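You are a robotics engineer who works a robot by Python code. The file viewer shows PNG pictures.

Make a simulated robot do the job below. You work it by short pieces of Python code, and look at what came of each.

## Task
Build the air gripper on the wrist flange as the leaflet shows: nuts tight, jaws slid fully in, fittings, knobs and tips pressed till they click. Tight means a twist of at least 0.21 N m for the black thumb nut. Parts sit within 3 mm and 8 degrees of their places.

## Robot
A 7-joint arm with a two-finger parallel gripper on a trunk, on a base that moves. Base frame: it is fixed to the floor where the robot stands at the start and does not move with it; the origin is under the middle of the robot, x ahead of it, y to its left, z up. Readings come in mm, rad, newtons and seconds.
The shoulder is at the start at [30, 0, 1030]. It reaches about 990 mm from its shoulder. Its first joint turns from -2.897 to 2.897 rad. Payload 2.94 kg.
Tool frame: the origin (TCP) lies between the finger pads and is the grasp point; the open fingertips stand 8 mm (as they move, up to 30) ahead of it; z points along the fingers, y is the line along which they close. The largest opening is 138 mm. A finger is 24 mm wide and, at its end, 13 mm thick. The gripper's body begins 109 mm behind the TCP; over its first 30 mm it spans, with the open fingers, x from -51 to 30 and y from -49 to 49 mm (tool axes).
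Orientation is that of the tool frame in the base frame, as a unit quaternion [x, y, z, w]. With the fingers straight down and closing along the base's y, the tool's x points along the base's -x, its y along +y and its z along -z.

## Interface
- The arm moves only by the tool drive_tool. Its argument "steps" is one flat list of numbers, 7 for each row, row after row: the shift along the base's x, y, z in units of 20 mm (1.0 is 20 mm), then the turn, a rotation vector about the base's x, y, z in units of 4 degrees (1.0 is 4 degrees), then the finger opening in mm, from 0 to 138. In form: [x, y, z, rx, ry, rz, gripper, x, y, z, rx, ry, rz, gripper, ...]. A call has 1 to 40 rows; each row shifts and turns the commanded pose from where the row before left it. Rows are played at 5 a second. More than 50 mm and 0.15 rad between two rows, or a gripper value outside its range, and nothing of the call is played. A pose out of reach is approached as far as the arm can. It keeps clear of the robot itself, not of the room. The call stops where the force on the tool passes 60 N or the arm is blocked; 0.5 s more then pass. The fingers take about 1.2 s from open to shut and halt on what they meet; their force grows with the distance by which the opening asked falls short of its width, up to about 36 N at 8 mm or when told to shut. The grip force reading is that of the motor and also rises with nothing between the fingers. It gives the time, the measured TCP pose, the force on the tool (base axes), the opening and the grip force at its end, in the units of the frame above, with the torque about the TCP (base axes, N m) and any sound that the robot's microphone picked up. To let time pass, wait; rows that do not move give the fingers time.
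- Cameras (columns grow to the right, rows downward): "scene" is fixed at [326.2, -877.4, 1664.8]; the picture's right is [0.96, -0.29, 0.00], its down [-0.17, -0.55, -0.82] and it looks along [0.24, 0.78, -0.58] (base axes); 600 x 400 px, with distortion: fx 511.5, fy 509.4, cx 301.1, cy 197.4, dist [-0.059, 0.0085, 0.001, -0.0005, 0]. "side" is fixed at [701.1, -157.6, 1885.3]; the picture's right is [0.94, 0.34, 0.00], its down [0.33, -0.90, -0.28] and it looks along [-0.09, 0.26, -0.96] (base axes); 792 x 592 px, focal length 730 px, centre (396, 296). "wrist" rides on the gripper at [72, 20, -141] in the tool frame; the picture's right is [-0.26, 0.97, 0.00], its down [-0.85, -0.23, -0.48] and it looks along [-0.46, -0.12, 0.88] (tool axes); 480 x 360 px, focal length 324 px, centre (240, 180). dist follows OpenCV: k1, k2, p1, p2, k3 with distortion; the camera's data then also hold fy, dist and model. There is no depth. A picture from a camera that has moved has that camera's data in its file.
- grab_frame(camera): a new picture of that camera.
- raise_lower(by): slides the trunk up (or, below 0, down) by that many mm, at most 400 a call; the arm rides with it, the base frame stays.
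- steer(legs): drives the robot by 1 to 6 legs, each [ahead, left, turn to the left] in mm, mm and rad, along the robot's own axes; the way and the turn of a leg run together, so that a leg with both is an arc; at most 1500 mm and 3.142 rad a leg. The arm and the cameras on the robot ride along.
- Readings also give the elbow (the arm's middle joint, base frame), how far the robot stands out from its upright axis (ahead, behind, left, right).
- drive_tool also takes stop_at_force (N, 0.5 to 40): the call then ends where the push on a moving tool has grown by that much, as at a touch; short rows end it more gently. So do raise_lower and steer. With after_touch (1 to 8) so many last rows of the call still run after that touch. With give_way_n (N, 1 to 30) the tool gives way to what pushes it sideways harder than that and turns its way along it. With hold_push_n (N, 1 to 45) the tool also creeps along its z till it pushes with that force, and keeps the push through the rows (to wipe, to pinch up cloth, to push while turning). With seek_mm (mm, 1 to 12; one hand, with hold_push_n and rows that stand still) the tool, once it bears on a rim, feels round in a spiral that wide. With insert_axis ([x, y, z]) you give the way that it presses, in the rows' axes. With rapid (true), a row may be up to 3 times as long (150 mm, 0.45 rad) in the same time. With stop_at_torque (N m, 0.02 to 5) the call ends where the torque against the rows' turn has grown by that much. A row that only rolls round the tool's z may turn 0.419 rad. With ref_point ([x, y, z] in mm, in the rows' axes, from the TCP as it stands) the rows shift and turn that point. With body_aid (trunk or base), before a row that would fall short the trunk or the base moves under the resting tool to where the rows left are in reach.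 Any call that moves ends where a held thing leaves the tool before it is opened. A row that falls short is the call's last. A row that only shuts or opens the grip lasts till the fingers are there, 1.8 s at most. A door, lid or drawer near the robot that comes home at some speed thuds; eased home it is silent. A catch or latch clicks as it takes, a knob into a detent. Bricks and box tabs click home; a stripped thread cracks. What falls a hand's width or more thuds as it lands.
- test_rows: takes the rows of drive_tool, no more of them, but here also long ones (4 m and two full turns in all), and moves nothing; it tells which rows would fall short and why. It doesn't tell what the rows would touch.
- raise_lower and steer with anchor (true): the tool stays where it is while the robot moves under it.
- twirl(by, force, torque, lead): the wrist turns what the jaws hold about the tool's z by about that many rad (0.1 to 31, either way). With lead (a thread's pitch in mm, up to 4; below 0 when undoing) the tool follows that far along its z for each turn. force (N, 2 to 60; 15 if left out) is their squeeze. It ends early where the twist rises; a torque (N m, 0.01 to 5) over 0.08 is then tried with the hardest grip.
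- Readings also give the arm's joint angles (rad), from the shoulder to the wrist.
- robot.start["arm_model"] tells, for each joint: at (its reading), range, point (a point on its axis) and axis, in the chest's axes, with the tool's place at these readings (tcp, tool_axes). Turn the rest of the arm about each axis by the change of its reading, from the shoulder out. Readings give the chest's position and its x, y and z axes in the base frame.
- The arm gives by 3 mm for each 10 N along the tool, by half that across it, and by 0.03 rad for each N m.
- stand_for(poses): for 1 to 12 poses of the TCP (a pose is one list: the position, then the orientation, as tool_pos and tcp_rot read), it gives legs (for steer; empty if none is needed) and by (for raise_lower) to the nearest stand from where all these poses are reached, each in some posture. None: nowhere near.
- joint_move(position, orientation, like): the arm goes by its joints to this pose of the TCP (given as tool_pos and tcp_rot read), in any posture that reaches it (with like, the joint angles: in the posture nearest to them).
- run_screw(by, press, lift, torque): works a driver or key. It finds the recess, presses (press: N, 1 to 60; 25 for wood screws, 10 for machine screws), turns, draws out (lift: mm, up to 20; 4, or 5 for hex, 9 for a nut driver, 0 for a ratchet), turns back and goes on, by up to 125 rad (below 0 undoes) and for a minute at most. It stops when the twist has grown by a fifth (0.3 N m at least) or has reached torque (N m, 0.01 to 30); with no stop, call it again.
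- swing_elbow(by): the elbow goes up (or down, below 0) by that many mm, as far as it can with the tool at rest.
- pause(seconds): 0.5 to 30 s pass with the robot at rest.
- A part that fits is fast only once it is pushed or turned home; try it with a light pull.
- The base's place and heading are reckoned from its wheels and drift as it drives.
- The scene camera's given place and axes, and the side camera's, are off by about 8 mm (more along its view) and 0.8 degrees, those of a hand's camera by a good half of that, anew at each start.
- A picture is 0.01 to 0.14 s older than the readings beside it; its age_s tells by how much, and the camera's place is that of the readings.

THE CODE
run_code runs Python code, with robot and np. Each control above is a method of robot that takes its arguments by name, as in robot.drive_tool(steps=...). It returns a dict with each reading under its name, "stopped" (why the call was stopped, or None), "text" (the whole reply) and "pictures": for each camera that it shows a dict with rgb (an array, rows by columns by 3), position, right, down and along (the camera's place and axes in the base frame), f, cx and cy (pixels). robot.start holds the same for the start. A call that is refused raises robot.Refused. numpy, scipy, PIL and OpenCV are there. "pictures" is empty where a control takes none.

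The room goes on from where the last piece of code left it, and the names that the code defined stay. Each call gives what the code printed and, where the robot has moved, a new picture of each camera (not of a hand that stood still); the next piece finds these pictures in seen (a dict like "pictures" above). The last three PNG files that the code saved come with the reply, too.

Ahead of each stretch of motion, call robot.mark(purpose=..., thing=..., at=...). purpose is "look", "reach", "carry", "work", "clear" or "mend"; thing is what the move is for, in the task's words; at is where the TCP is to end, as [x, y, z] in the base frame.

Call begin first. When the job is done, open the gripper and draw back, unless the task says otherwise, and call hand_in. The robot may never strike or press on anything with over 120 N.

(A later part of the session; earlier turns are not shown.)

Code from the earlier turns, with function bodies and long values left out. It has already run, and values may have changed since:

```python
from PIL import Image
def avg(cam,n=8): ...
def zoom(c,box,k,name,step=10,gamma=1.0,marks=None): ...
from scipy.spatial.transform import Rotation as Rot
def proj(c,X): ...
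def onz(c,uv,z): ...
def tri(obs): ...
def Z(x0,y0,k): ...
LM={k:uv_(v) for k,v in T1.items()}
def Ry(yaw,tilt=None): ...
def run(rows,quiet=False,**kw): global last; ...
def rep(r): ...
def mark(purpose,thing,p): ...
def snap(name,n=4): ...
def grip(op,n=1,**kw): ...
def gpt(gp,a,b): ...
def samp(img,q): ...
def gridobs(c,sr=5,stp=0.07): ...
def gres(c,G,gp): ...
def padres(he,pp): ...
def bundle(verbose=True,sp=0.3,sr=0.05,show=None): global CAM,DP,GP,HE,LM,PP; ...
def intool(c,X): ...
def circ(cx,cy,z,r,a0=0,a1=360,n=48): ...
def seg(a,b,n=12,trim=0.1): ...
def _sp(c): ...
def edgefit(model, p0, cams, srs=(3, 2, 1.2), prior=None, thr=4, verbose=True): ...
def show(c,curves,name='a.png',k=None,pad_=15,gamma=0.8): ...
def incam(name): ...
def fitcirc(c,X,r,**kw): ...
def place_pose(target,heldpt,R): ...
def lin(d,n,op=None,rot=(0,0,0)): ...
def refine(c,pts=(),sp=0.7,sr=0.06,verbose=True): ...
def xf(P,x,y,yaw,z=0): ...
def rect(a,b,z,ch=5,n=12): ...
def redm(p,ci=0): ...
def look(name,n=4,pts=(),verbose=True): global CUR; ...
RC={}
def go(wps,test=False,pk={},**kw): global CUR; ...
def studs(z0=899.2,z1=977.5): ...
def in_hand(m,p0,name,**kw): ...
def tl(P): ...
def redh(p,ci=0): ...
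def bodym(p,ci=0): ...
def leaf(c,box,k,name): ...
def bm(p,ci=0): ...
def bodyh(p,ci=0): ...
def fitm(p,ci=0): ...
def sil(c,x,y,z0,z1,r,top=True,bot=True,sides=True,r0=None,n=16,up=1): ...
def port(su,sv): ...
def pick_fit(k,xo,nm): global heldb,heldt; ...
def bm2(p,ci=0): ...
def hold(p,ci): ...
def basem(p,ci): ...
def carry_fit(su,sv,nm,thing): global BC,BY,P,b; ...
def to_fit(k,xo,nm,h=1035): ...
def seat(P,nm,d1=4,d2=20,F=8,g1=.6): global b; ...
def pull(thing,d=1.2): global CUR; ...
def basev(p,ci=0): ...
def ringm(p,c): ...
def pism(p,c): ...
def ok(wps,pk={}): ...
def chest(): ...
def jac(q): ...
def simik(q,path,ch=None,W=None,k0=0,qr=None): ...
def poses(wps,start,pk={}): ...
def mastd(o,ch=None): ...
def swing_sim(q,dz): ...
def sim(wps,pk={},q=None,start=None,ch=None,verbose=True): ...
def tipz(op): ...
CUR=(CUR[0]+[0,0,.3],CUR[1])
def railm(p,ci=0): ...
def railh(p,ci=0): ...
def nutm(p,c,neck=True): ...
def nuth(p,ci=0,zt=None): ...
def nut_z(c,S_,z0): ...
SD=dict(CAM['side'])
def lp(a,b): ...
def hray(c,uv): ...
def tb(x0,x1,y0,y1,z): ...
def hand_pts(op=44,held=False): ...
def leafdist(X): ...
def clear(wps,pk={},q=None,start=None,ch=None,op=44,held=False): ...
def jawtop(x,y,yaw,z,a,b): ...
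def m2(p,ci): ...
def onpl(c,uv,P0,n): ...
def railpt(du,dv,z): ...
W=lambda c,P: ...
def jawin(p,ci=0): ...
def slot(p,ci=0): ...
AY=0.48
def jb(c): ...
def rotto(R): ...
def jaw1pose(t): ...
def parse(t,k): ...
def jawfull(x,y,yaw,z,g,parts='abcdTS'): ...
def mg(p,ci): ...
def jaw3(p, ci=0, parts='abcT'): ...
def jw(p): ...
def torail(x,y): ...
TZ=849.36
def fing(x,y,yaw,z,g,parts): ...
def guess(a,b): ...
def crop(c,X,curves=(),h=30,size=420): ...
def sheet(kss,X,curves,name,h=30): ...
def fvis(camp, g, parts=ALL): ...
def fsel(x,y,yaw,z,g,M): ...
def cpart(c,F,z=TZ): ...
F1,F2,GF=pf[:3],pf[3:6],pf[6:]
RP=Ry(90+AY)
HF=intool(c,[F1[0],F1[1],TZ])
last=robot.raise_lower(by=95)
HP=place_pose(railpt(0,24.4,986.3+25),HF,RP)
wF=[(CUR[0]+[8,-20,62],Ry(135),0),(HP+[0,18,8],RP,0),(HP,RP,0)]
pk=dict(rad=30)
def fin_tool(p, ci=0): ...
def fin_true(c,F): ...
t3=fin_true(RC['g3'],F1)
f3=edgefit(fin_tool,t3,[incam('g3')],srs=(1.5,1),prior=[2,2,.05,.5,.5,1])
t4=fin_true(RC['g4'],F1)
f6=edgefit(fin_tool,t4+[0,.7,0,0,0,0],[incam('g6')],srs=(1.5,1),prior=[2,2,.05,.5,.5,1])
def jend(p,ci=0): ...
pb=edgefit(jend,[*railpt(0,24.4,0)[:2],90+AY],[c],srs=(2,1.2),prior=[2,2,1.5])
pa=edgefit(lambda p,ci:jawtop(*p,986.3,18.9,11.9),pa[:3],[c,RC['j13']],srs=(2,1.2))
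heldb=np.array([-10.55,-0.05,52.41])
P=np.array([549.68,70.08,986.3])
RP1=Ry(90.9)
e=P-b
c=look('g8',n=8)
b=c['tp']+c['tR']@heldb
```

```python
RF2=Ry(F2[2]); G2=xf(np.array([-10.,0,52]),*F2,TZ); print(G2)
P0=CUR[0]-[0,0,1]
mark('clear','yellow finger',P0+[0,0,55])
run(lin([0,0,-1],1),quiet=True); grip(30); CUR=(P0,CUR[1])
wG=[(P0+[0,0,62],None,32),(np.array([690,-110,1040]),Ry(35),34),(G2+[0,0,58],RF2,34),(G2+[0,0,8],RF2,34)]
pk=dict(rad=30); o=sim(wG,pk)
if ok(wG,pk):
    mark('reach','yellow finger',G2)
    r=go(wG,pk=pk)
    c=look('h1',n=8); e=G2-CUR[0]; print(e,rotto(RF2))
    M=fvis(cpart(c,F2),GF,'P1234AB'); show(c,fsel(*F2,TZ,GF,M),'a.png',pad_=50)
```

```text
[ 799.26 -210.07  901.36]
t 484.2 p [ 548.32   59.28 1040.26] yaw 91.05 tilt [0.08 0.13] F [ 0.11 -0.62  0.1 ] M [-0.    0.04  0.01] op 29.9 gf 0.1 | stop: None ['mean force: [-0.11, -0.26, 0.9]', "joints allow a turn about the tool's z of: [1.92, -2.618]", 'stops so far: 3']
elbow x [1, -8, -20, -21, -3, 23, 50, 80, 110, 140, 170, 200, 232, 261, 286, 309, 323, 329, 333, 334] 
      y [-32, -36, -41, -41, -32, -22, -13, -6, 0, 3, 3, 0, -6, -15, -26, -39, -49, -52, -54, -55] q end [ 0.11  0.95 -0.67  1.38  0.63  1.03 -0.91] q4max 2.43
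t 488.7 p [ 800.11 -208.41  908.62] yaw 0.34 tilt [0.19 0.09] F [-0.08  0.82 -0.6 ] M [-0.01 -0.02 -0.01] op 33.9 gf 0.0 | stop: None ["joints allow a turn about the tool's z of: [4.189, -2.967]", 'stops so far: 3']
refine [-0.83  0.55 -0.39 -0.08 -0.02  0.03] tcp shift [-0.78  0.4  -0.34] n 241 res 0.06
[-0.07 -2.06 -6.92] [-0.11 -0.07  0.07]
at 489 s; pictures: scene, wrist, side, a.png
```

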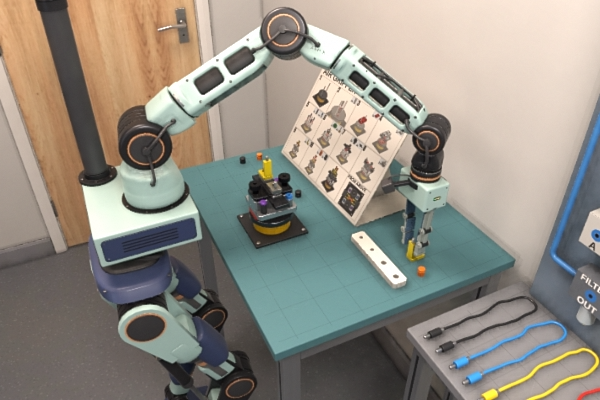

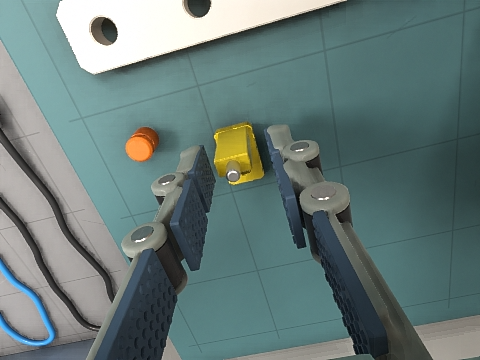

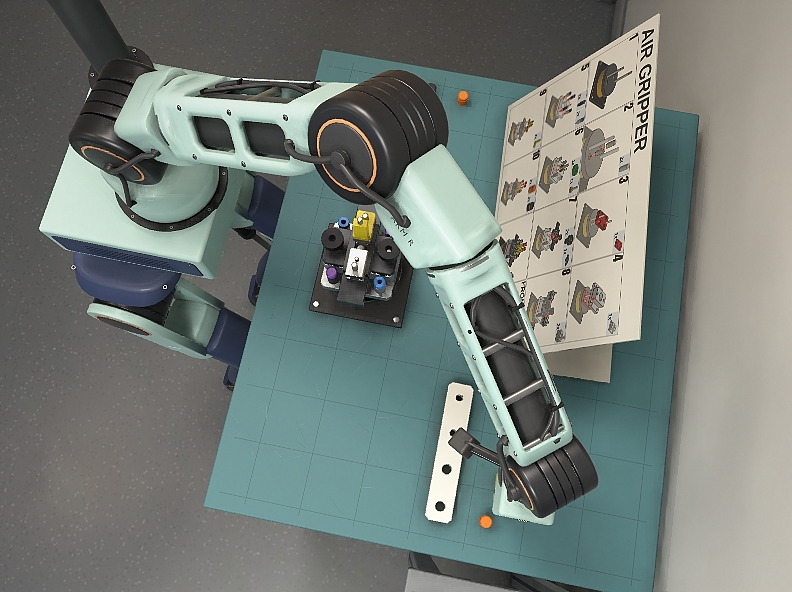

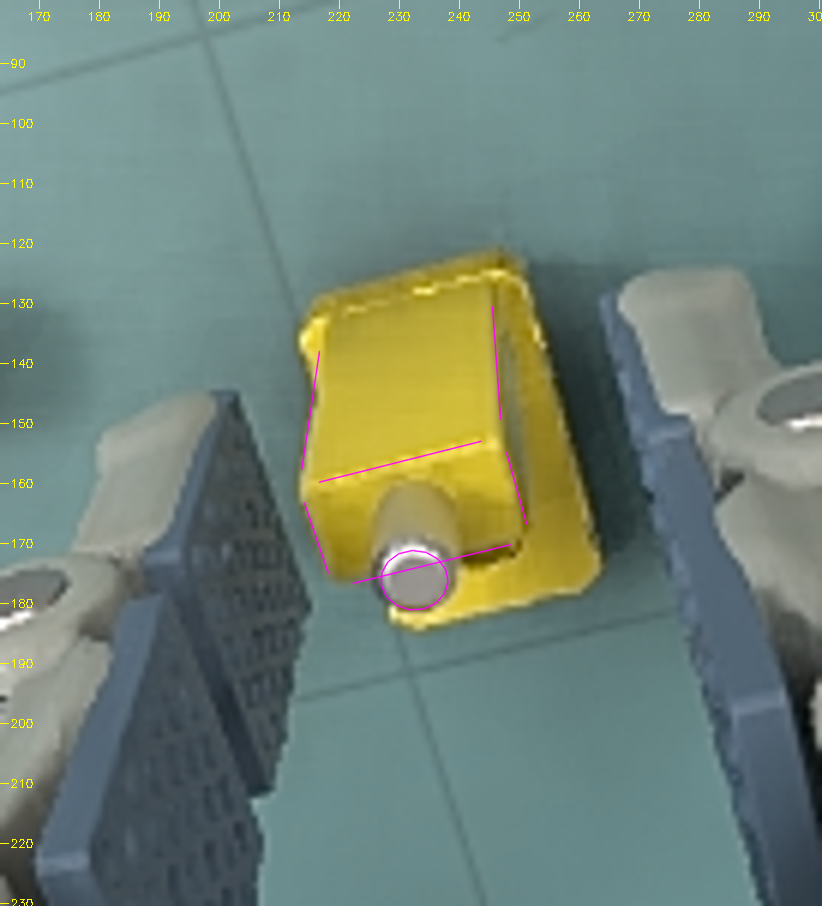

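```python
run(lin([e[0]*.7,e[1]*.7,e[2]],2,rot=rotto(RF2)),quiet=True)
grip(0)
c=look('h2',n=12); t4=fin_true(c,F2); print(t4)
RP2=Ry(-88.7); HF=np.array([t4[0],0,t4[2]]); P=np.array([pa[0],pa[1],986.3])
HP=place_pose(P+[0,0,25],HF,RP2); print(HP)
wH=[(CUR[0]+[0,0,45],None,0),(np.array([660,-110,1050]),Ry(-50),0),(HP+[3,-22,8],RP2,0),(HP,RP2,0)]
pk=dict(rad=30); o=sim(wH,pk)
if ok(wH,pk):
    mark('carry','yellow finger',HP-[0,0,25])
    r=go(wH,pk=pk)
    c=look('h3',n=16); print(HP-CUR[0],rotto(RP2))
    zoom(c,(160,20,320,220),5,'a.png',gamma=.8)
```

```text
t 490.3 p [ 798.95 -209.82  901.95] yaw 0.38 tilt [0.16 0.16] F [-1.35  0.41  0.4 ] M [ 0.03 -0.01  0.  ] op 17.8 gf 36.1 | stop: None ['mean force: [-0.12, 0.02, -0.12]', "joints allow a turn about the tool's z of: [4.189, -2.967]", 'stops so far: 3']
refine [-0.32  0.4  -1.05 -0.06 -0.1  -0.02] tcp shift [-0.08  0.23 -0.91] n 235 res 0.05
[-10.44  -0.56  51.67   0.1   -0.05  -0.08]
[ 550.21   30.36 1062.97]
elbow x [332, 328, 322, 311, 296, 280, 261, 240, 217, 191, 161, 128, 88, 61, 53, 45, 40, 39] 
      y [-60, -58, -53, -40, -24, -8, 7, 21, 33, 42, 50, 51, 42, 53, 103, 130, 139, 142] q end [-1.72  0.45 -2.12  2.39  0.44  1.04  0.86] q4max 2.39
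t 494.3 p [ 549.83   30.19 1063.2 ] yaw -88.35 tilt [-0.15  0.36] F [ 0.52  0.12 -0.3 ] M [ 0.01 -0.02 -0.01] op 17.8 gf 35.5 | stop: None ["joints allow a turn about the tool's z of: [2.967, -0.524]", 'stops so far: 3']
refine [ 0.8   0.35  0.41  0.09  0.06 -0.  ] tcp shift [0.65 0.57 0.31] n 309 res 0.07
[-0.27 -0.41 -0.53] [ 0.05 -0.42 -0.35]
at 494 s; pictures: scene, wrist, side, a.png
```

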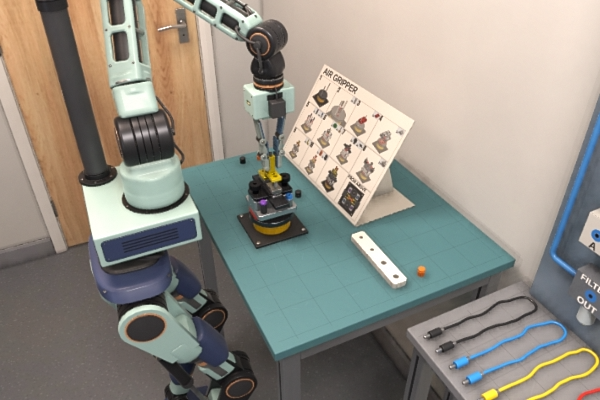

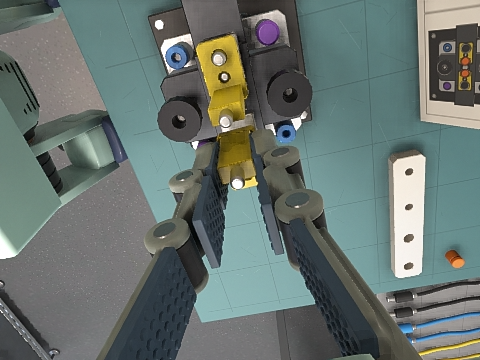

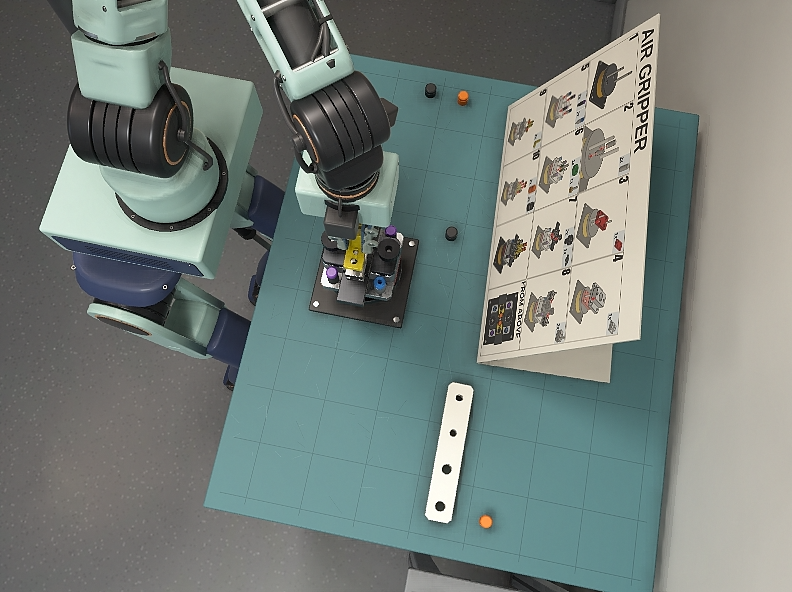

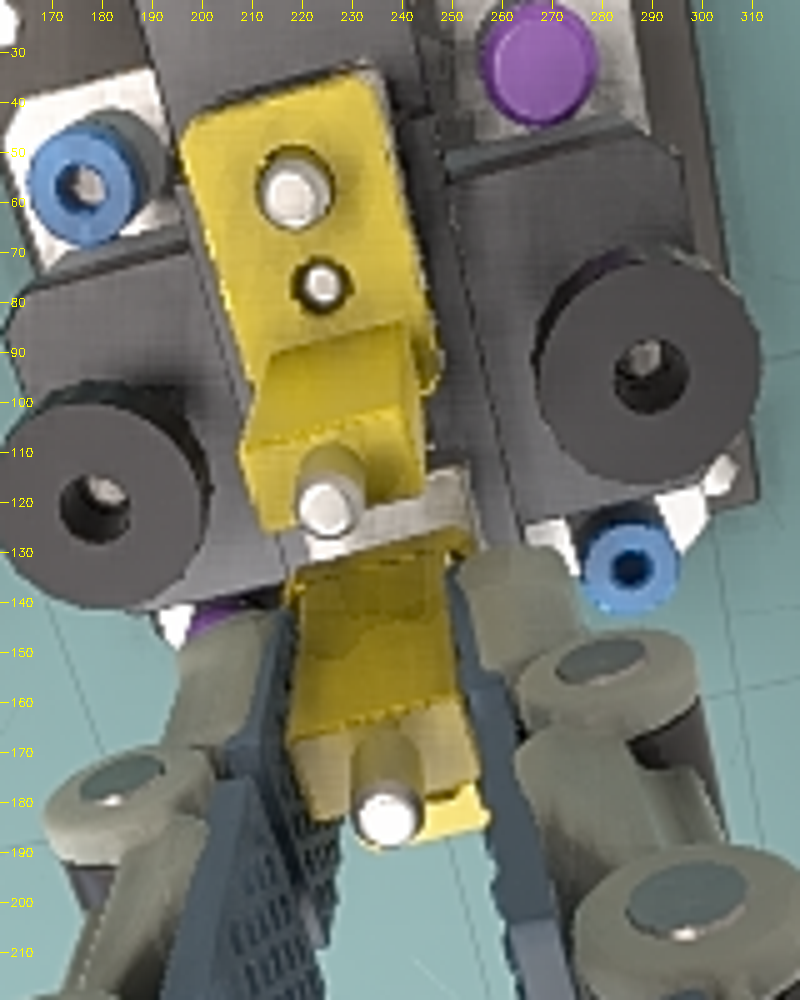

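```python
f7=edgefit(fin_tool,t4+[0,.5,0,0,0,0],[incam('h3')],srs=(1.5,1),prior=[2,2,.05,.5,.5,1])
heldb=np.array([-10.45,-0.05,51.7]); P=np.array([550.4,19.92,986.3])
b=c['tp']+c['tR']@heldb; e=P-b; print(b,e,rotto(RP2))
run(lin([e[0]*.6,e[1]*.6,-5],2,rot=rotto(RP2)*.8),quiet=True)
c=look('h4'); b=c['tp']+c['tR']@heldb; e=P-b; print('at',b,e,rotto(RP2))
run(lin([e[0]*.7,e[1]*.7,-1],1)+lin([0,0,e[2]+4],7)+lin([0,0,-5],4),stop_at_force=5)
c=look('h5',n=8); b=c['tp']+c['tR']@heldb; print('at',b,P-b,last['joint angles'])
zoom(c,(160,20,320,220),5,'a.png',gamma=.8);
```

```text
fit [-10.79  -0.08  51.68   0.29  -0.34  -0.94] n [57] med res px 0.12
[ 550.35   20.27 1011.82] [  0.05  -0.35 -25.52] [ 0.05 -0.42 -0.35]
refine [-0.51 -0.04  0.62  0.12  0.   -0.07] tcp shift [-0.61  0.27  0.46] n 317 res 0.07
at [ 550.71   19.47 1007.12] [ -0.31   0.45 -20.82] [0.21 0.   0.16]
t 498.1 p [ 550.62   29.92 1038.82] yaw -88.82 tilt [ 0.09 -0.23] F [0.77 1.1  0.6 ] M [ 0.01 -0.02  0.01] op 17.8 gf 36.2 | stop: stopped in row 12: the force on the tool changed by as much as was asked; the commanded pose now lies on the row's line, as far along as the tool got ["joints allow a turn about the tool's z of: [2.967, -0.873]", 'stops so far: 3', "stopped in row 12: the force on the tool changed by as much as was asked; the commanded pose now lies on the row's line, as far along as the tool got"]
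refine [ 0.23  0.05  0.7   0.1   0.01 -0.03] tcp shift [0.17 0.29 0.59] n 323 res 0.07
at [551.14  19.93 987.67] [-0.74 -0.01 -1.37] [-1.513, 0.564, -1.974, 2.433, 0.611, 1.04, 0.682]
at 498 s; pictures: scene, wrist, side, a.png
```

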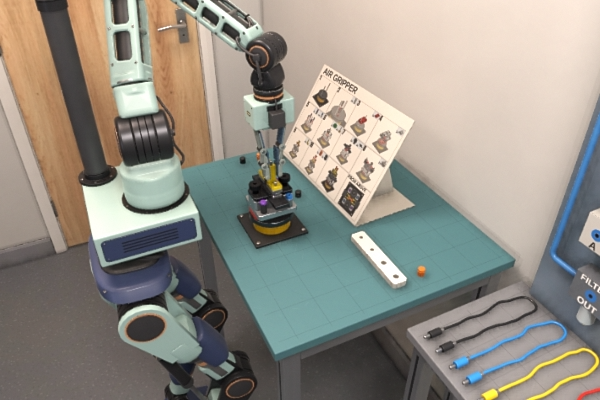

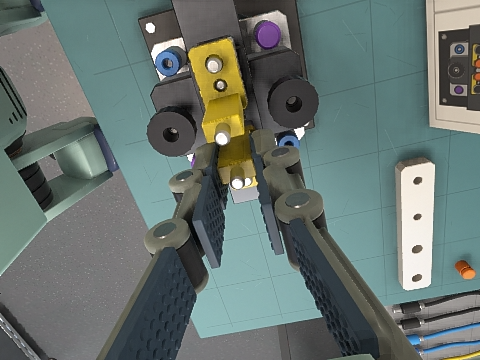

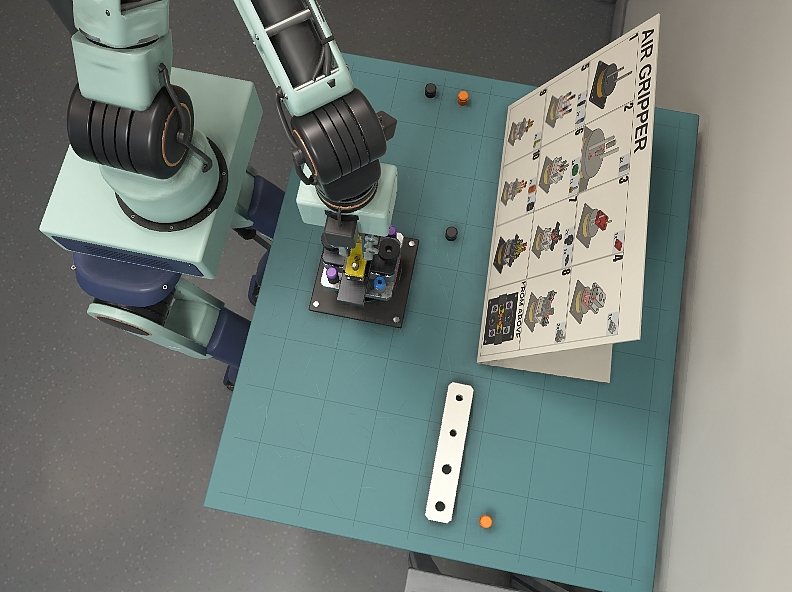

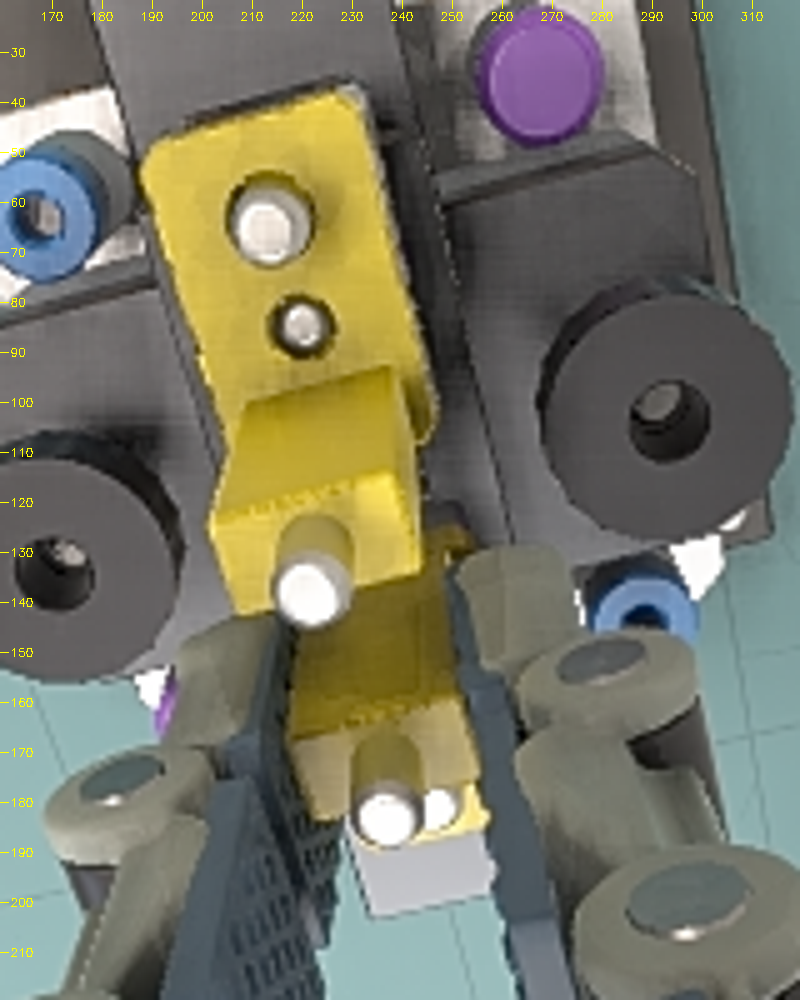

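```python
cams=[RC['h3'],RC['h5']]; F0=[549.6,70.1,91]
MS=[fvis(cpart(cc,F0,986.9),GF,'elrP234CD') for cc in cams]
mm=lambda p,ci:fsel(*p[:4],GF,MS[ci])
pA=edgefit(mm,[*F0,986.9],cams,srs=(2,1.2,1)); print(torail(*pA[:2]))
show(cams[1],mm(pA,1),'a.png')
def views(X,n=10):
    L=[]
    for k,cc in RC.items():
        q=proj(cc,X); dd=(X-cc['position'])@cc['along']
        if dd>0 and 15<q[0]<465 and 15<q[1]<345: L.append((int(np.linalg.norm(X-cc['position'])),k))
    return [k for _,k in sorted(L)[:n]]
rows=[]
for nm in('knob1','knob2','tip1','tip2'):
    ks=views(LM[nm],9); print(nm,ks); rows.append(np.hstack([crop(RC[k],LM[nm]-[0,0,8],h=14,size=150) for k in ks]))
Image.fromarray(np.vstack(rows)).save('b.png')
```

```text
fit [549.91  70.74  90.48 989.82] n [74, 75] med res px 0.25
[ 0.5  25.05]
knob1 ['b2', 'n13', 'b1', 'n12', 'g1', 'g5', 'p2', 'p1', 'f12']
knob2 ['b1', 'r6', 'f6', 'f11', 'f12', 'f7', 'p2', 'f8', 'f13']
tip1 ['b2', 'b1', 'n13', 'n12', 'p1', 'f10', 'f3', 'j12', 'j11']
tip2 ['h2', 'f2', 'h1', 'f24', 'f1', 'f23', 'r4', 'r3', 'b3']
at 498 s; pictures: a.png, b.png
```

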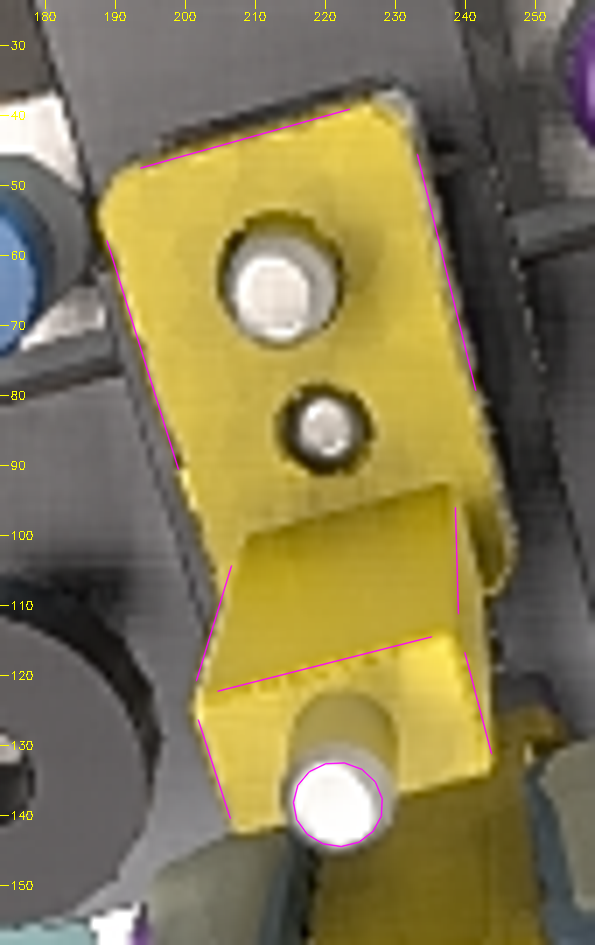

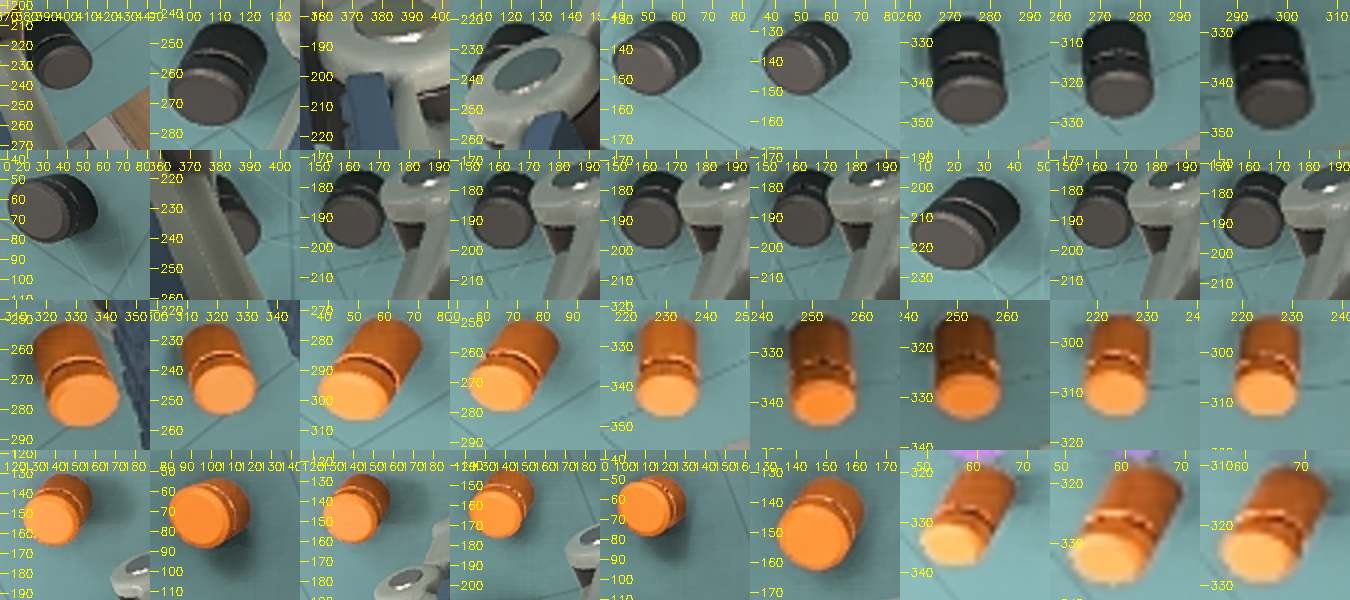

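```python
CY={}
for nm,ks,h,r_ in[('knob1',['n13','g1','g5','p2','p1','f12'],16,8),('knob2',['b1','p2','j10','j12','g6','j0'],16,8),('tip1',['b2','b1','n13','n12','p1','j12'],20,7.5),('tip2',['h2','f2','h1','f24','f1','r4'],20,7.5)]:
    cams=[RC[k] for k in ks]
    mc=lambda p,ci:sil(cams[ci],p[0],p[1],TZ+.4,TZ+p[2]-.5,p[3])
    CY[nm]=p=edgefit(mc,[*LM[nm][:2],h,r_],cams,srs=(4,2.5,1.5,1))
    rows.append(np.hstack([crop(cams[i],LM[nm]-[0,0,8],mc(p,i),h=14,size=225) for i in range(6)]))
Image.fromarray(np.vstack(rows[-4:])).save('b.png')
```

```text
fit [588.07 367.35  17.16   8.78] n [48, 48, 48, 48, 48, 48] med res px 0.10
fit [664.87 133.69  16.88   8.84] n [48, 48, 48, 48, 47, 48] med res px 0.10
fit [641.28 363.42  19.54   7.76] n [48, 47, 48, 48, 47, 47] med res px 0.10
fit [ 784.97 -265.51   19.22    7.86] n [48, 47, 48, 46, 48, 48] med res px 0.12
at 498 s; pictures: b.png
```

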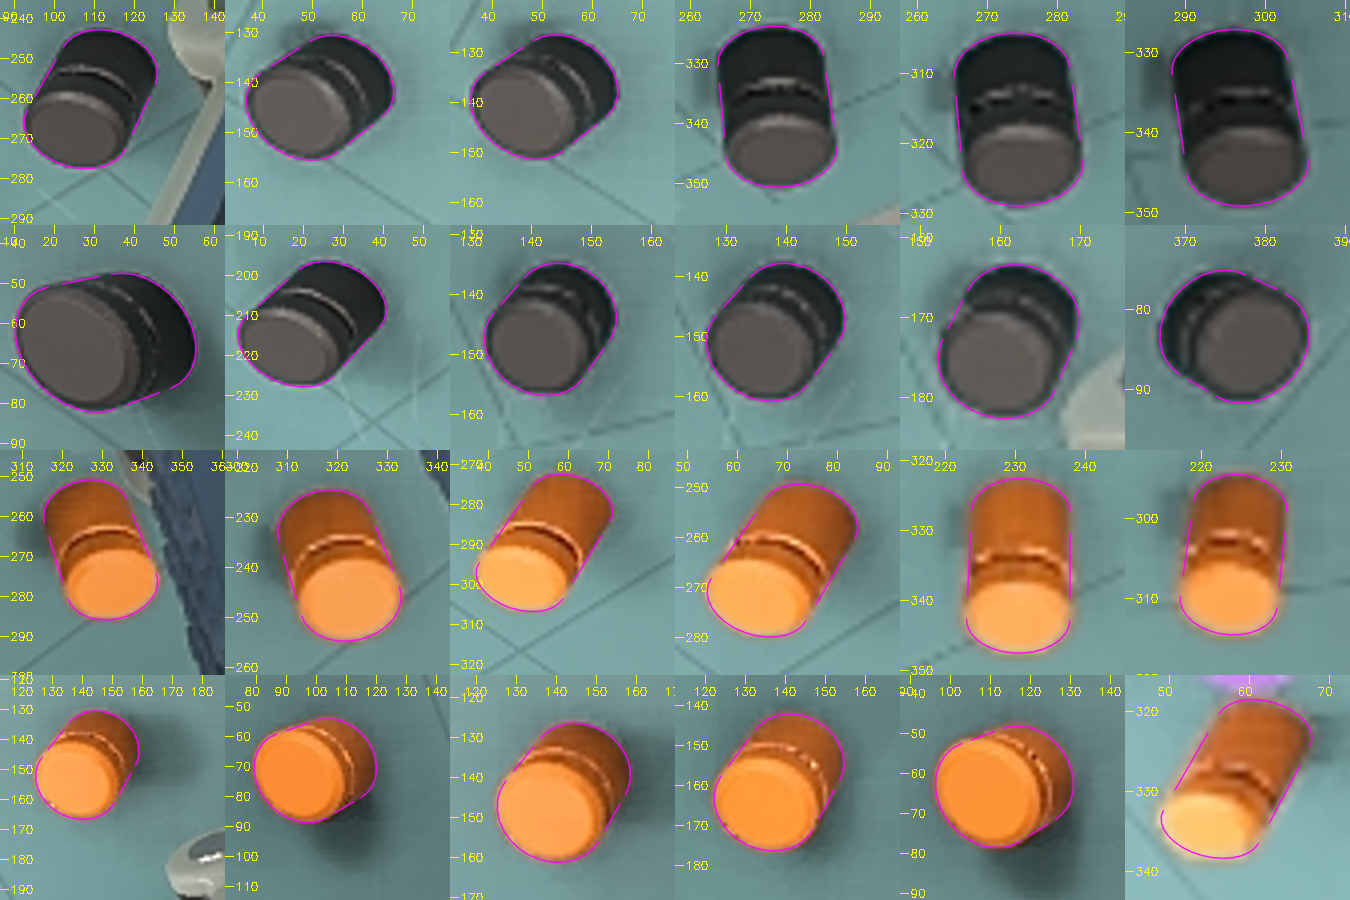

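```python
RK=Ry(-89.5); GZ=TZ+3+30.4
def gp(nm): return np.array([CY[nm][0],CY[nm][1],GZ])
P0=CUR[0]
pinA=railpt(0.2,33.6,1005); pinB=railpt(0.7,-34.7,1005); upA=railpt(.2,10.6,1049); upB=railpt(.7,-11.7,1049)
def up(p,dz): return np.array(p,float)+[0,0,dz]
seq=[[(up(P0,62),None,32),((640,105,1060),RK,32),(up(gp('knob2'),60),RK,32),(gp('knob2'),RK,32)],
[((655,130,1020),RK,0),(pinA+[8,14,50],RK,0),(up(pinA,39.4),RK,0),(up(pinA,23),RK,0)],
[(up(pinA,55),RK,32),((575,250,1020),RK,32),(up(gp('knob1'),50),RK,32),(gp('knob1'),RK,32)],
[(up(gp('knob1'),50),RK,0),((610,120,1070),RK,0),((605,10,1070),RK,0),(pinB+[8,-6,52],RK,0),(up(pinB,39.4),RK,0),(up(pinB,23),RK,0)],
[(up(pinB,55),RK,30),((690,-150,1020),Ry(-45),30),(up(gp('tip2'),50),Ry(-30),30),(gp('tip2'),Ry(-30),30)],
[(up(gp('tip2'),50),None,0),((660,-110,1060),Ry(-60),0),(upB+[8,-14,50],RK,0),(up(upB,39.4),RK,0),(up(upB,21),RK,0)],
[(up(upB,55),RK,30),((600,200,1060),RK,30),(up(gp('tip1'),50),RK,30),(gp('tip1'),RK,30)],
[(up(gp('tip1'),50),None,0),((590,190,1070),RK,0),(upA+[4,16,50],RK,0),(up(upA,39.4),RK,0),(up(upA,21),RK,0)]]
def simseq(seq,q,st):
    for w in seq:
        o=sim(w,dict(rad=30),q=q,start=st); q=o[-1,:7]; Rl=[x[1] for x in w if x[1] is not None]; st=(np.array(w[-1][0],float),Rl[-1])
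        print('   qmin',o[:,:7].min(0),'qmax',o[:,:7].max(0))
simseq(seq,last['joint angles'],CUR)
```

```text
elbow x [71, 66, 60, 58, 65, 77, 91, 107, 123, 140, 158, 175, 187, 195, 198] 
      y [180, 185, 191, 195, 195, 196, 199, 203, 208, 214, 221, 225, 227, 228, 228] q end [-1.04  0.85 -1.09  2.2   1.12  0.84  0.76] q4max 2.42
   qmin [-1.58  0.57 -2.1   2.17  0.57  0.84  0.69] qmax [-1.04  0.85 -1.09  2.42  1.12  1.23  0.93]
elbow x [195, 186, 173, 154, 134, 113, 86, 58, 33, 33, 39, 41] 
      y [228, 226, 223, 218, 212, 205, 198, 193, 194, 191, 186, 184] q end [-1.68  0.56 -1.95  2.46  0.63  1.01  0.87] q4max 2.46
   qmin [-1.72  0.56 -2.    2.18  0.61  0.85  0.77] qmax [-1.05  0.84 -1.11  2.46  1.1   1.11  0.97]
elbow x [39, 33, 25, 17, 10, 4, 0, -2, -1, 2, 6, 9, 15, 20, 24, 26] 
      y [186, 190, 197, 207, 218, 228, 238, 248, 259, 271, 283, 295, 305, 311, 315, 317] q end [-1.69  1.03 -1.2   2.08  1.21  1.02  1.37] q4max 2.45
   qmin [-1.84  0.57 -2.04  2.08  0.61  1.02  0.87] qmax [-1.69  1.03 -1.2   2.45  1.21  1.15  1.41]
elbow x [24, 20, 15, 14, 17, 22, 27, 33, 40, 48, 56, 67, 81, 95, 98, 85, 79, 82, 84] 
      y [315, 311, 304, 295, 285, 274, 262, 251, 239, 227, 215, 201, 184, 164, 152, 156, 161, 156, 153] q end [-1.43  0.49 -1.91  2.43  0.57  0.97  0.69] q4max 2.43
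   qmin [-1.74  0.49 -1.98  2.08  0.54  0.97  0.69] qmax [-1.35  1.02 -1.21  2.43  1.2   1.18  1.41]
elbow x [82, 77, 79, 94, 111, 142, 179, 210, 238, 264, 286, 305, 320, 330, 336, 339, 340] 
      y [156, 163, 154, 110, 63, 45, 40, 27, 11, -6, -26, -47, -70, -85, -90, -92, -93] q end [ 0.23  1.03 -0.66  1.3   0.66  1.03 -0.47] q4max 2.43
   qmin [-1.48  0.27 -1.99  1.3   0.33  0.93 -0.47] qmax [ 0.23  1.03 -0.66  2.43  0.66  1.09  0.69]
elbow x [339, 336, 331, 321, 307, 290, 269, 245, 217, 185, 147, 102, 81, 23, -1, -10, -5, -3] 
      y [-92, -90, -86, -71, -48, -27, -7, 11, 27, 38, 43, 32, -155, 20, 39, 46, 43, 41] q end [ 0.63 -0.23  0.41  2.38  0.11  0.98  1.27] q4max 2.84
   qmin [-1.68 -0.45 -1.66  1.3  -1.01  0.98 -0.47] qmax [0.66 1.03 0.41 2.84 0.66 1.09 2.28]
elbow x [-5, -12, -17, -11, -1, 15, 38, 69, 108, 149, 185, 216, 241, 260, 270, 277, 279] 
      y [43, 47, 50, 47, 41, 33, 23, 9, -4, -8, -1, 13, 32, 48, 57, 62, 64] q end [-0.17  0.71  0.64  1.95 -0.65  0.69  2.77] q4max 2.37
   qmin [-0.17 -0.27  0.4   1.95 -0.65  0.69  1.26] qmax [0.63 0.71 0.9  2.37 0.14 1.08 2.77]
elbow x [277, 271, 261, 244, 221, 194, 161, 124, 83, 44, 16, -1, -13, -18, -14, -8, -6] 
      y [62, 57, 50, 35, 17, 2, -8, -10, 2, 25, 45, 58, 66, 70, 67, 62, 60] q end [ 0.76 -0.27  0.59  2.39  0.18  0.99  1.27] q4max 2.39
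   qmin [-0.17 -0.31  0.57  1.95 -0.64  0.7   1.26] qmax [0.76 0.7  1.   2.39 0.21 1.08 2.76]
at 498 s; pictures: none, as the robot has not moved
```

```python
P0=CUR[0]-[0,0,.6]
mark('clear','yellow finger',P0+[0,0,55])
run(lin([-.4,0,-.6],1),quiet=True); grip(30)
c=look('h6',n=12)
w=[(up(P0,64),None,32),((640,105,1065),RK,32),(up(gp('knob2'),65),RK,32),(up(gp('knob2'),8),RK,32)]
pk=dict(rad=30)
if ok(w,pk):
    mark('reach','black knob',gp('knob2'))
    r=go(w,pk=pk)
    c=look('k6',n=8); e=gp('knob2')-CUR[0]; print(e,rotto(RK),last['joint angles'])
    show(c,sil(c,*CY['knob2'][:2],TZ+.4,TZ+16.6,8.85),'a.png',pad_=50)
    SD['rgb']=avg('side',24)['rgb']; SD.pop('_sp',None); zoom(SD,(325,195,400,310),9,'b.png')
```

```text
t 499.1 p [ 549.84   29.8  1040.08] yaw -88.75 tilt [ 0.29 -0.2 ] F [0.68 0.5  0.1 ] M [-0.   -0.02  0.  ] op 29.8 gf 0.1 | stop: None ['mean force: [-0.15, -0.05, 0.22]', "joints allow a turn about the tool's z of: [2.967, -0.873]", 'stops so far: 3']
refine [-0.35  0.06 -0.64 -0.06  0.02 -0.08] tcp shift [-0.49 -0.06 -0.55] n 333 res 0.07
t 502.3 p [665.1  133.77 890.08] yaw -89.26 tilt [-0.06  0.03] F [ 0.58 -0.19 -0.4 ] M [ 0.02 -0.    0.  ] op 32.0 gf 0.1 | stop: None ["joints allow a turn about the tool's z of: [2.269, -5.76]", 'stops so far: 3']
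refine [ 1.42  0.12  0.33  0.03 -0.07 -0.01] tcp shift [1.59 0.19 0.28] n 111 res 0.08
[-1.82 -0.27 -7.6 ] [ 0.03  0.05 -0.23] [-1.072, 0.866, -1.134, 2.197, 1.117, 0.873, 0.759]
at 502 s; pictures: scene, wrist, side, a.png, b.png
```

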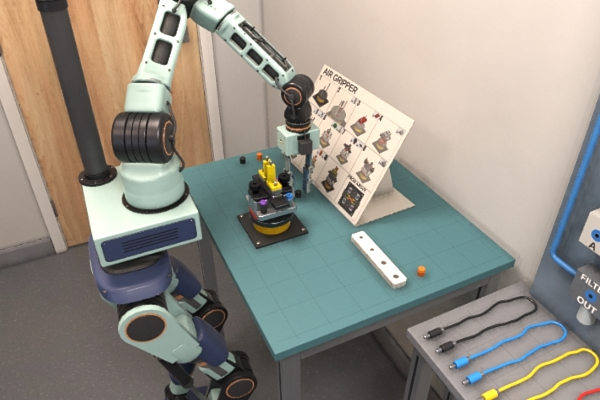

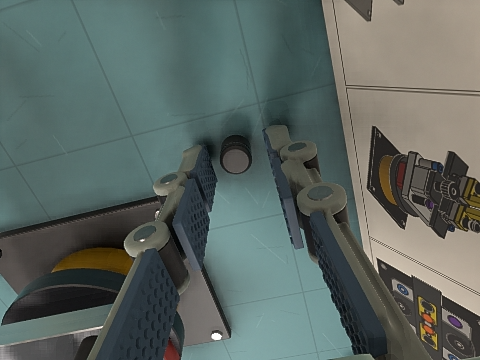

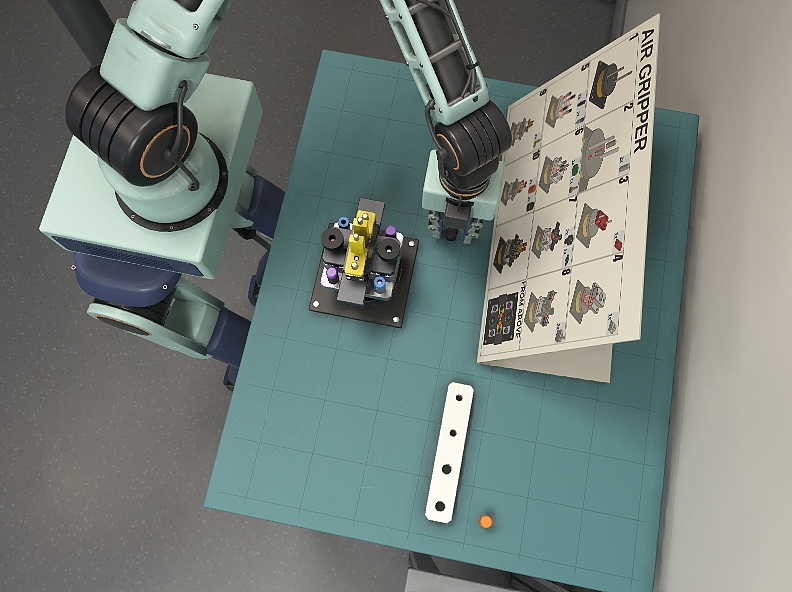

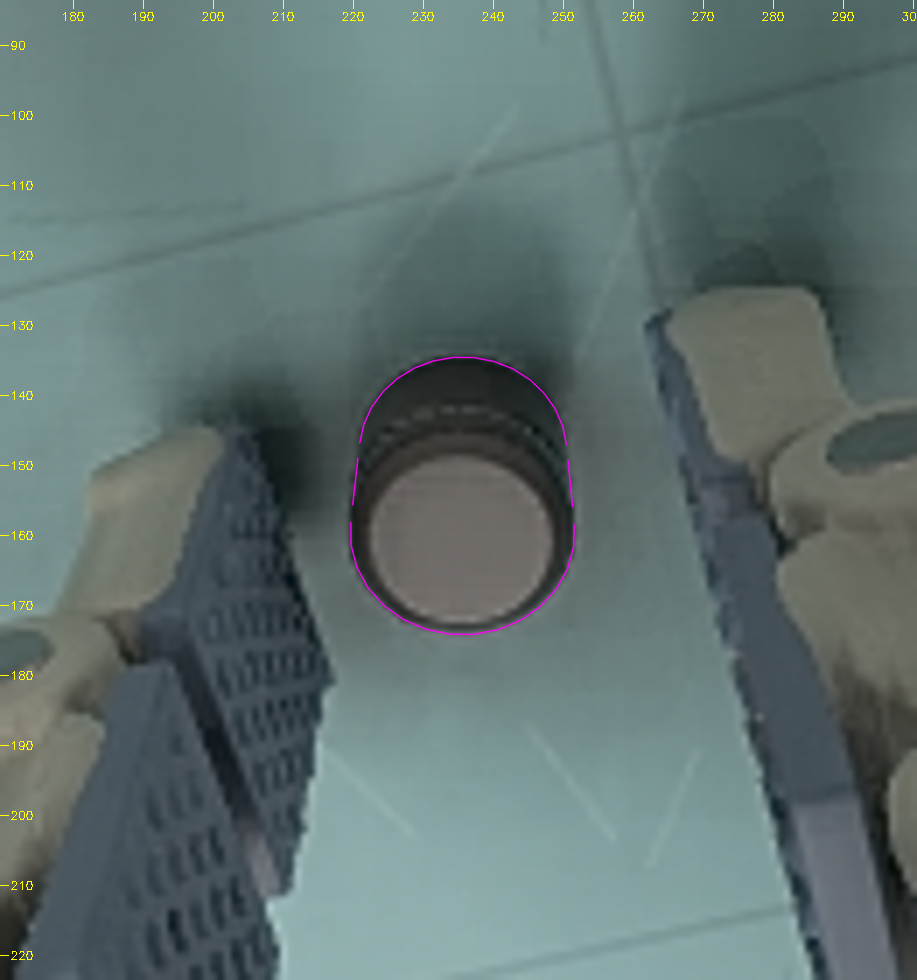

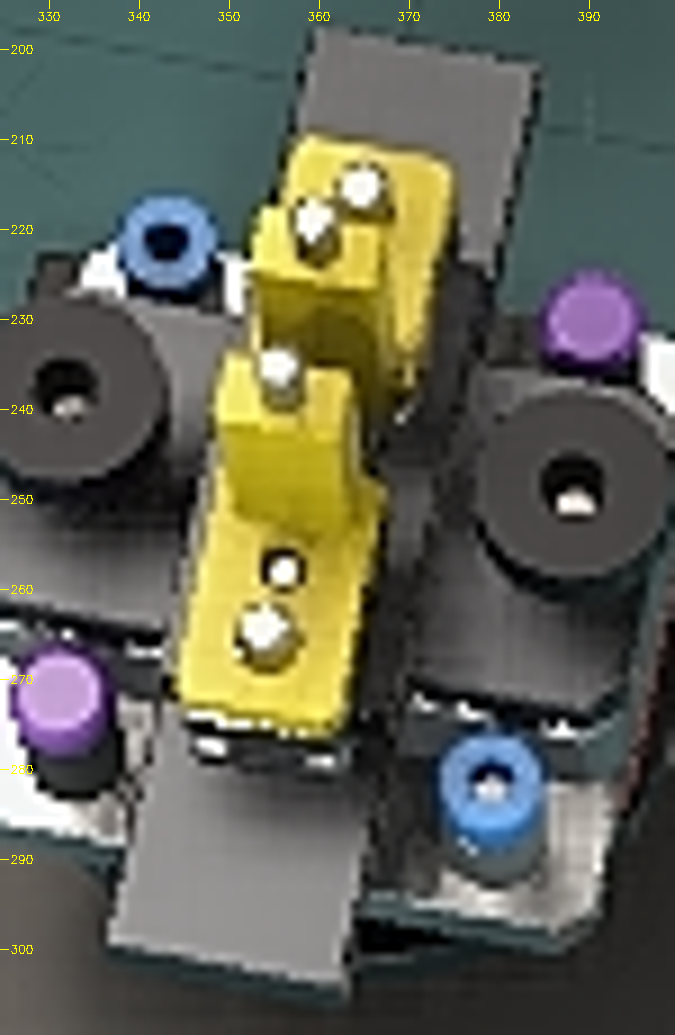

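```python
def blob(c,uv,r):
    g=np.asarray(c['rgb'],float)[...,2]; uv=np.array(uv,float)
    for i in range(4):
        x0,y0=np.round(uv).astype(int); R_=int(r)+2; Y,X=np.mgrid[y0-R_:y0+R_+1,x0-R_:x0+R_+1]; G=g[Y,X]; m=np.hypot(X-uv[0],Y-uv[1])<=r
        hi=np.percentile(G[m],92); w=np.clip((G-.62*hi)/(.3*hi),0,1)*m; uv=np.array([(w*X).sum(),(w*Y).sum()])/w.sum()
    return uv
zs_=Z(325,195,9); h6=RC['h6']
sp={k:blob(SD,zs_(*q),3.4) for k,q in dict(pinA=(360,186),upA=(314,220),upB=(278,366),pinB=(263,630),shB=(283,569)).items()}
nom=dict(pinA=pinA,upA=upA,upB=upB,pinB=pinB)
wp={k:blob(h6,proj(h6,X),7.5 if k[0]=='u' else 6.5) for k,X in nom.items()}
for k in nom: print(k,tri([(SD,sp[k]),(h6,wp[k])]),'side on z',onz(SD,sp[k],nom[k][2]),'wrist on z',onz(h6,wp[k],nom[k][2]))
zoom(h6,(175,30,285,205),6,'a.png',marks=list(wp.values())); zoom(SD,(340,205,380,280),12,'b.png',marks=list(sp.values()));
```

```text
pinA (array([ 549.23,   79.34, 1003.69]), [array([0.08, 0.01]), array([-0.2 ,  0.07])]) side on z [ 549.29   78.83 1005.  ] wrist on z [ 549.47   79.51 1005.  ]
upA (array([ 549.38,   55.86, 1048.62]), [array([0., 0.]), array([-0.01,  0.  ])]) side on z [ 549.42   55.71 1049.  ] wrist on z [ 549.43   55.99 1049.  ]
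upB (array([ 549.3 ,   33.74, 1049.33]), [array([0.13, 0.03]), array([-0.35,  0.1 ])]) side on z [ 549.09   33.86 1049.  ] wrist on z [ 549.43   33.57 1049.  ]
pinB (array([ 550.16,   10.3 , 1005.54]), [array([0.14, 0.03]), array([-0.29,  0.09])]) side on z [ 549.91   10.47 1005.  ] wrist on z [ 550.29   10.03 1005.  ]
at 502 s; pictures: a.png, b.png
```

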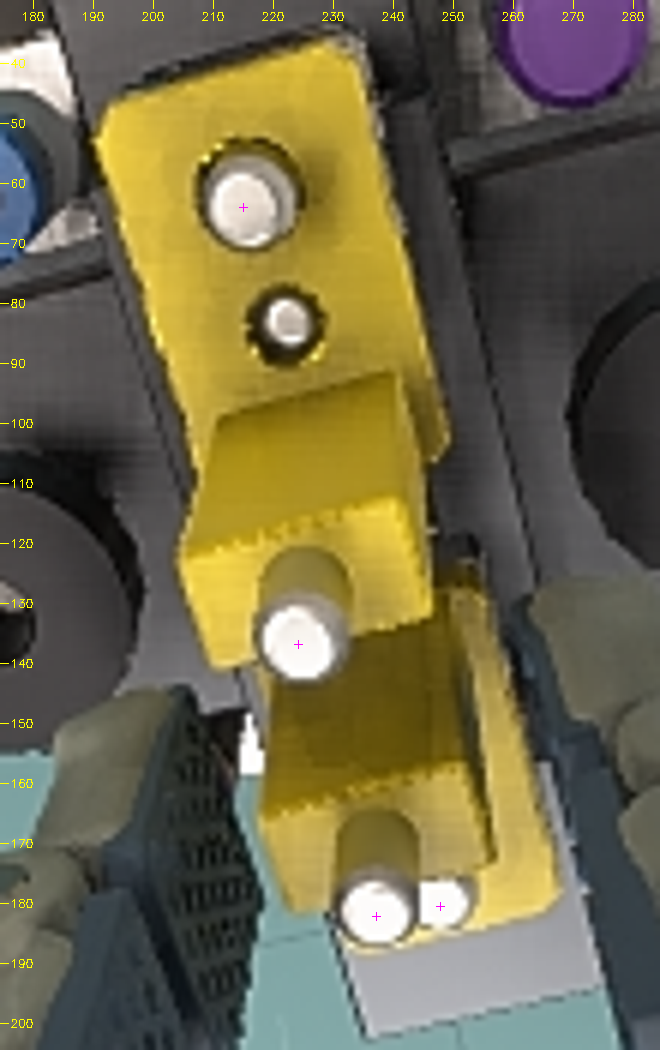

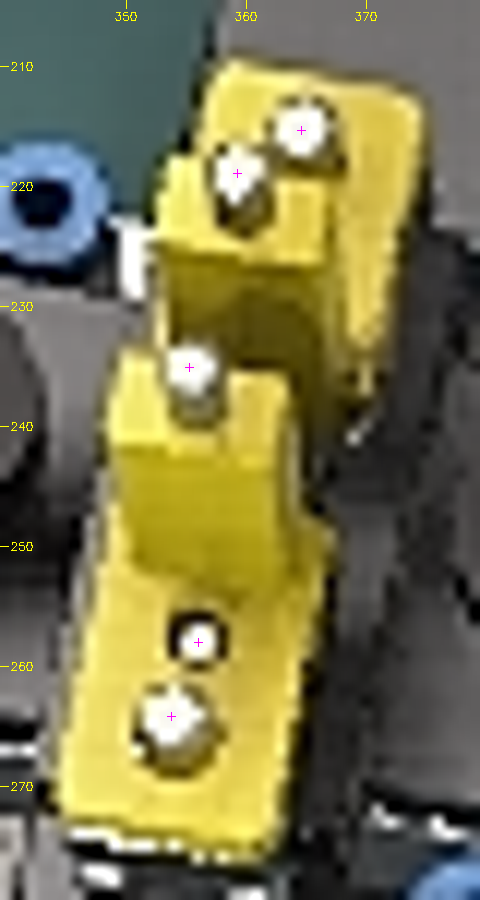

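```python
pinA=np.array([549.4,79.3,1005.]); upA=np.array([549.4,55.9,1049.]); upB=np.array([549.3,33.7,1049.]); pinB=np.array([550.15,10.3,1005.])
run(lin([e[0]*.7,e[1]*.7,e[2]],2,rot=rotto(RK)*.8),quiet=True)
grip(0)
c=look('k7',n=12); hk=intool(c,[*CY['knob2'][:2],TZ]); print(hk)
heldb=np.array([hk[0],0,hk[2]]); HP=place_pose(up(pinB,7),heldb,RK); print(HP)
w=[(up(CUR[0],50)+[-3,0,0],None,0),((640,60,1040),RK,0),(HP+[22,-6,12],RK,0),(HP,RK,0)]
pk=dict(rad=30); o=sim(w,pk); ps_=poses(w,CUR,pk); print(np.array([p for p,R in ps_]).round())
```

```text
t 503.9 p [664.85 132.96 883.2 ] yaw -89.73 tilt [-0.05 -0.17] F [ 0.1  -0.01 -0.1 ] M [-0.01 -0.01  0.02] op 17.7 gf 35.9 | stop: None ['mean force: [0.03, 0.18, -0.26]', "joints allow a turn about the tool's z of: [2.269, -5.76]", 'stops so far: 3']
refine [ 0.18  0.47  0.28  0.07  0.02 -0.02] tcp shift [0.11 0.65 0.2 ] n 89 res 0.08
[ 0.07 -0.19 34.04]
[ 550.15   10.23 1046.04]
elbow x [193, 186, 174, 161, 152, 143, 134, 124, 112, 102, 95, 89, 87] 
      y [233, 232, 229, 222, 212, 201, 191, 182, 174, 169, 170, 175, 177] q end [-1.43  0.57 -1.97  2.41  0.6   1.07  0.63] q4max 2.41
[[ 665.  134.  888.]
 [ 664.  134.  901.]
 [ 662.  133.  922.]
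 [ 659.  123.  948.]
 [ 654.  106.  974.]
 [ 648.   88. 1000.]
 [ 642.   69. 1025.]
 [ 627.   50. 1042.]
 [ 604.   30. 1050.]
 [ 582.   12. 1055.]
 [ 565.    6. 1054.]
 [ 554.    9. 1048.]
 [ 550.   10. 1046.]]
at 504 s; pictures: scene, wrist, side
```

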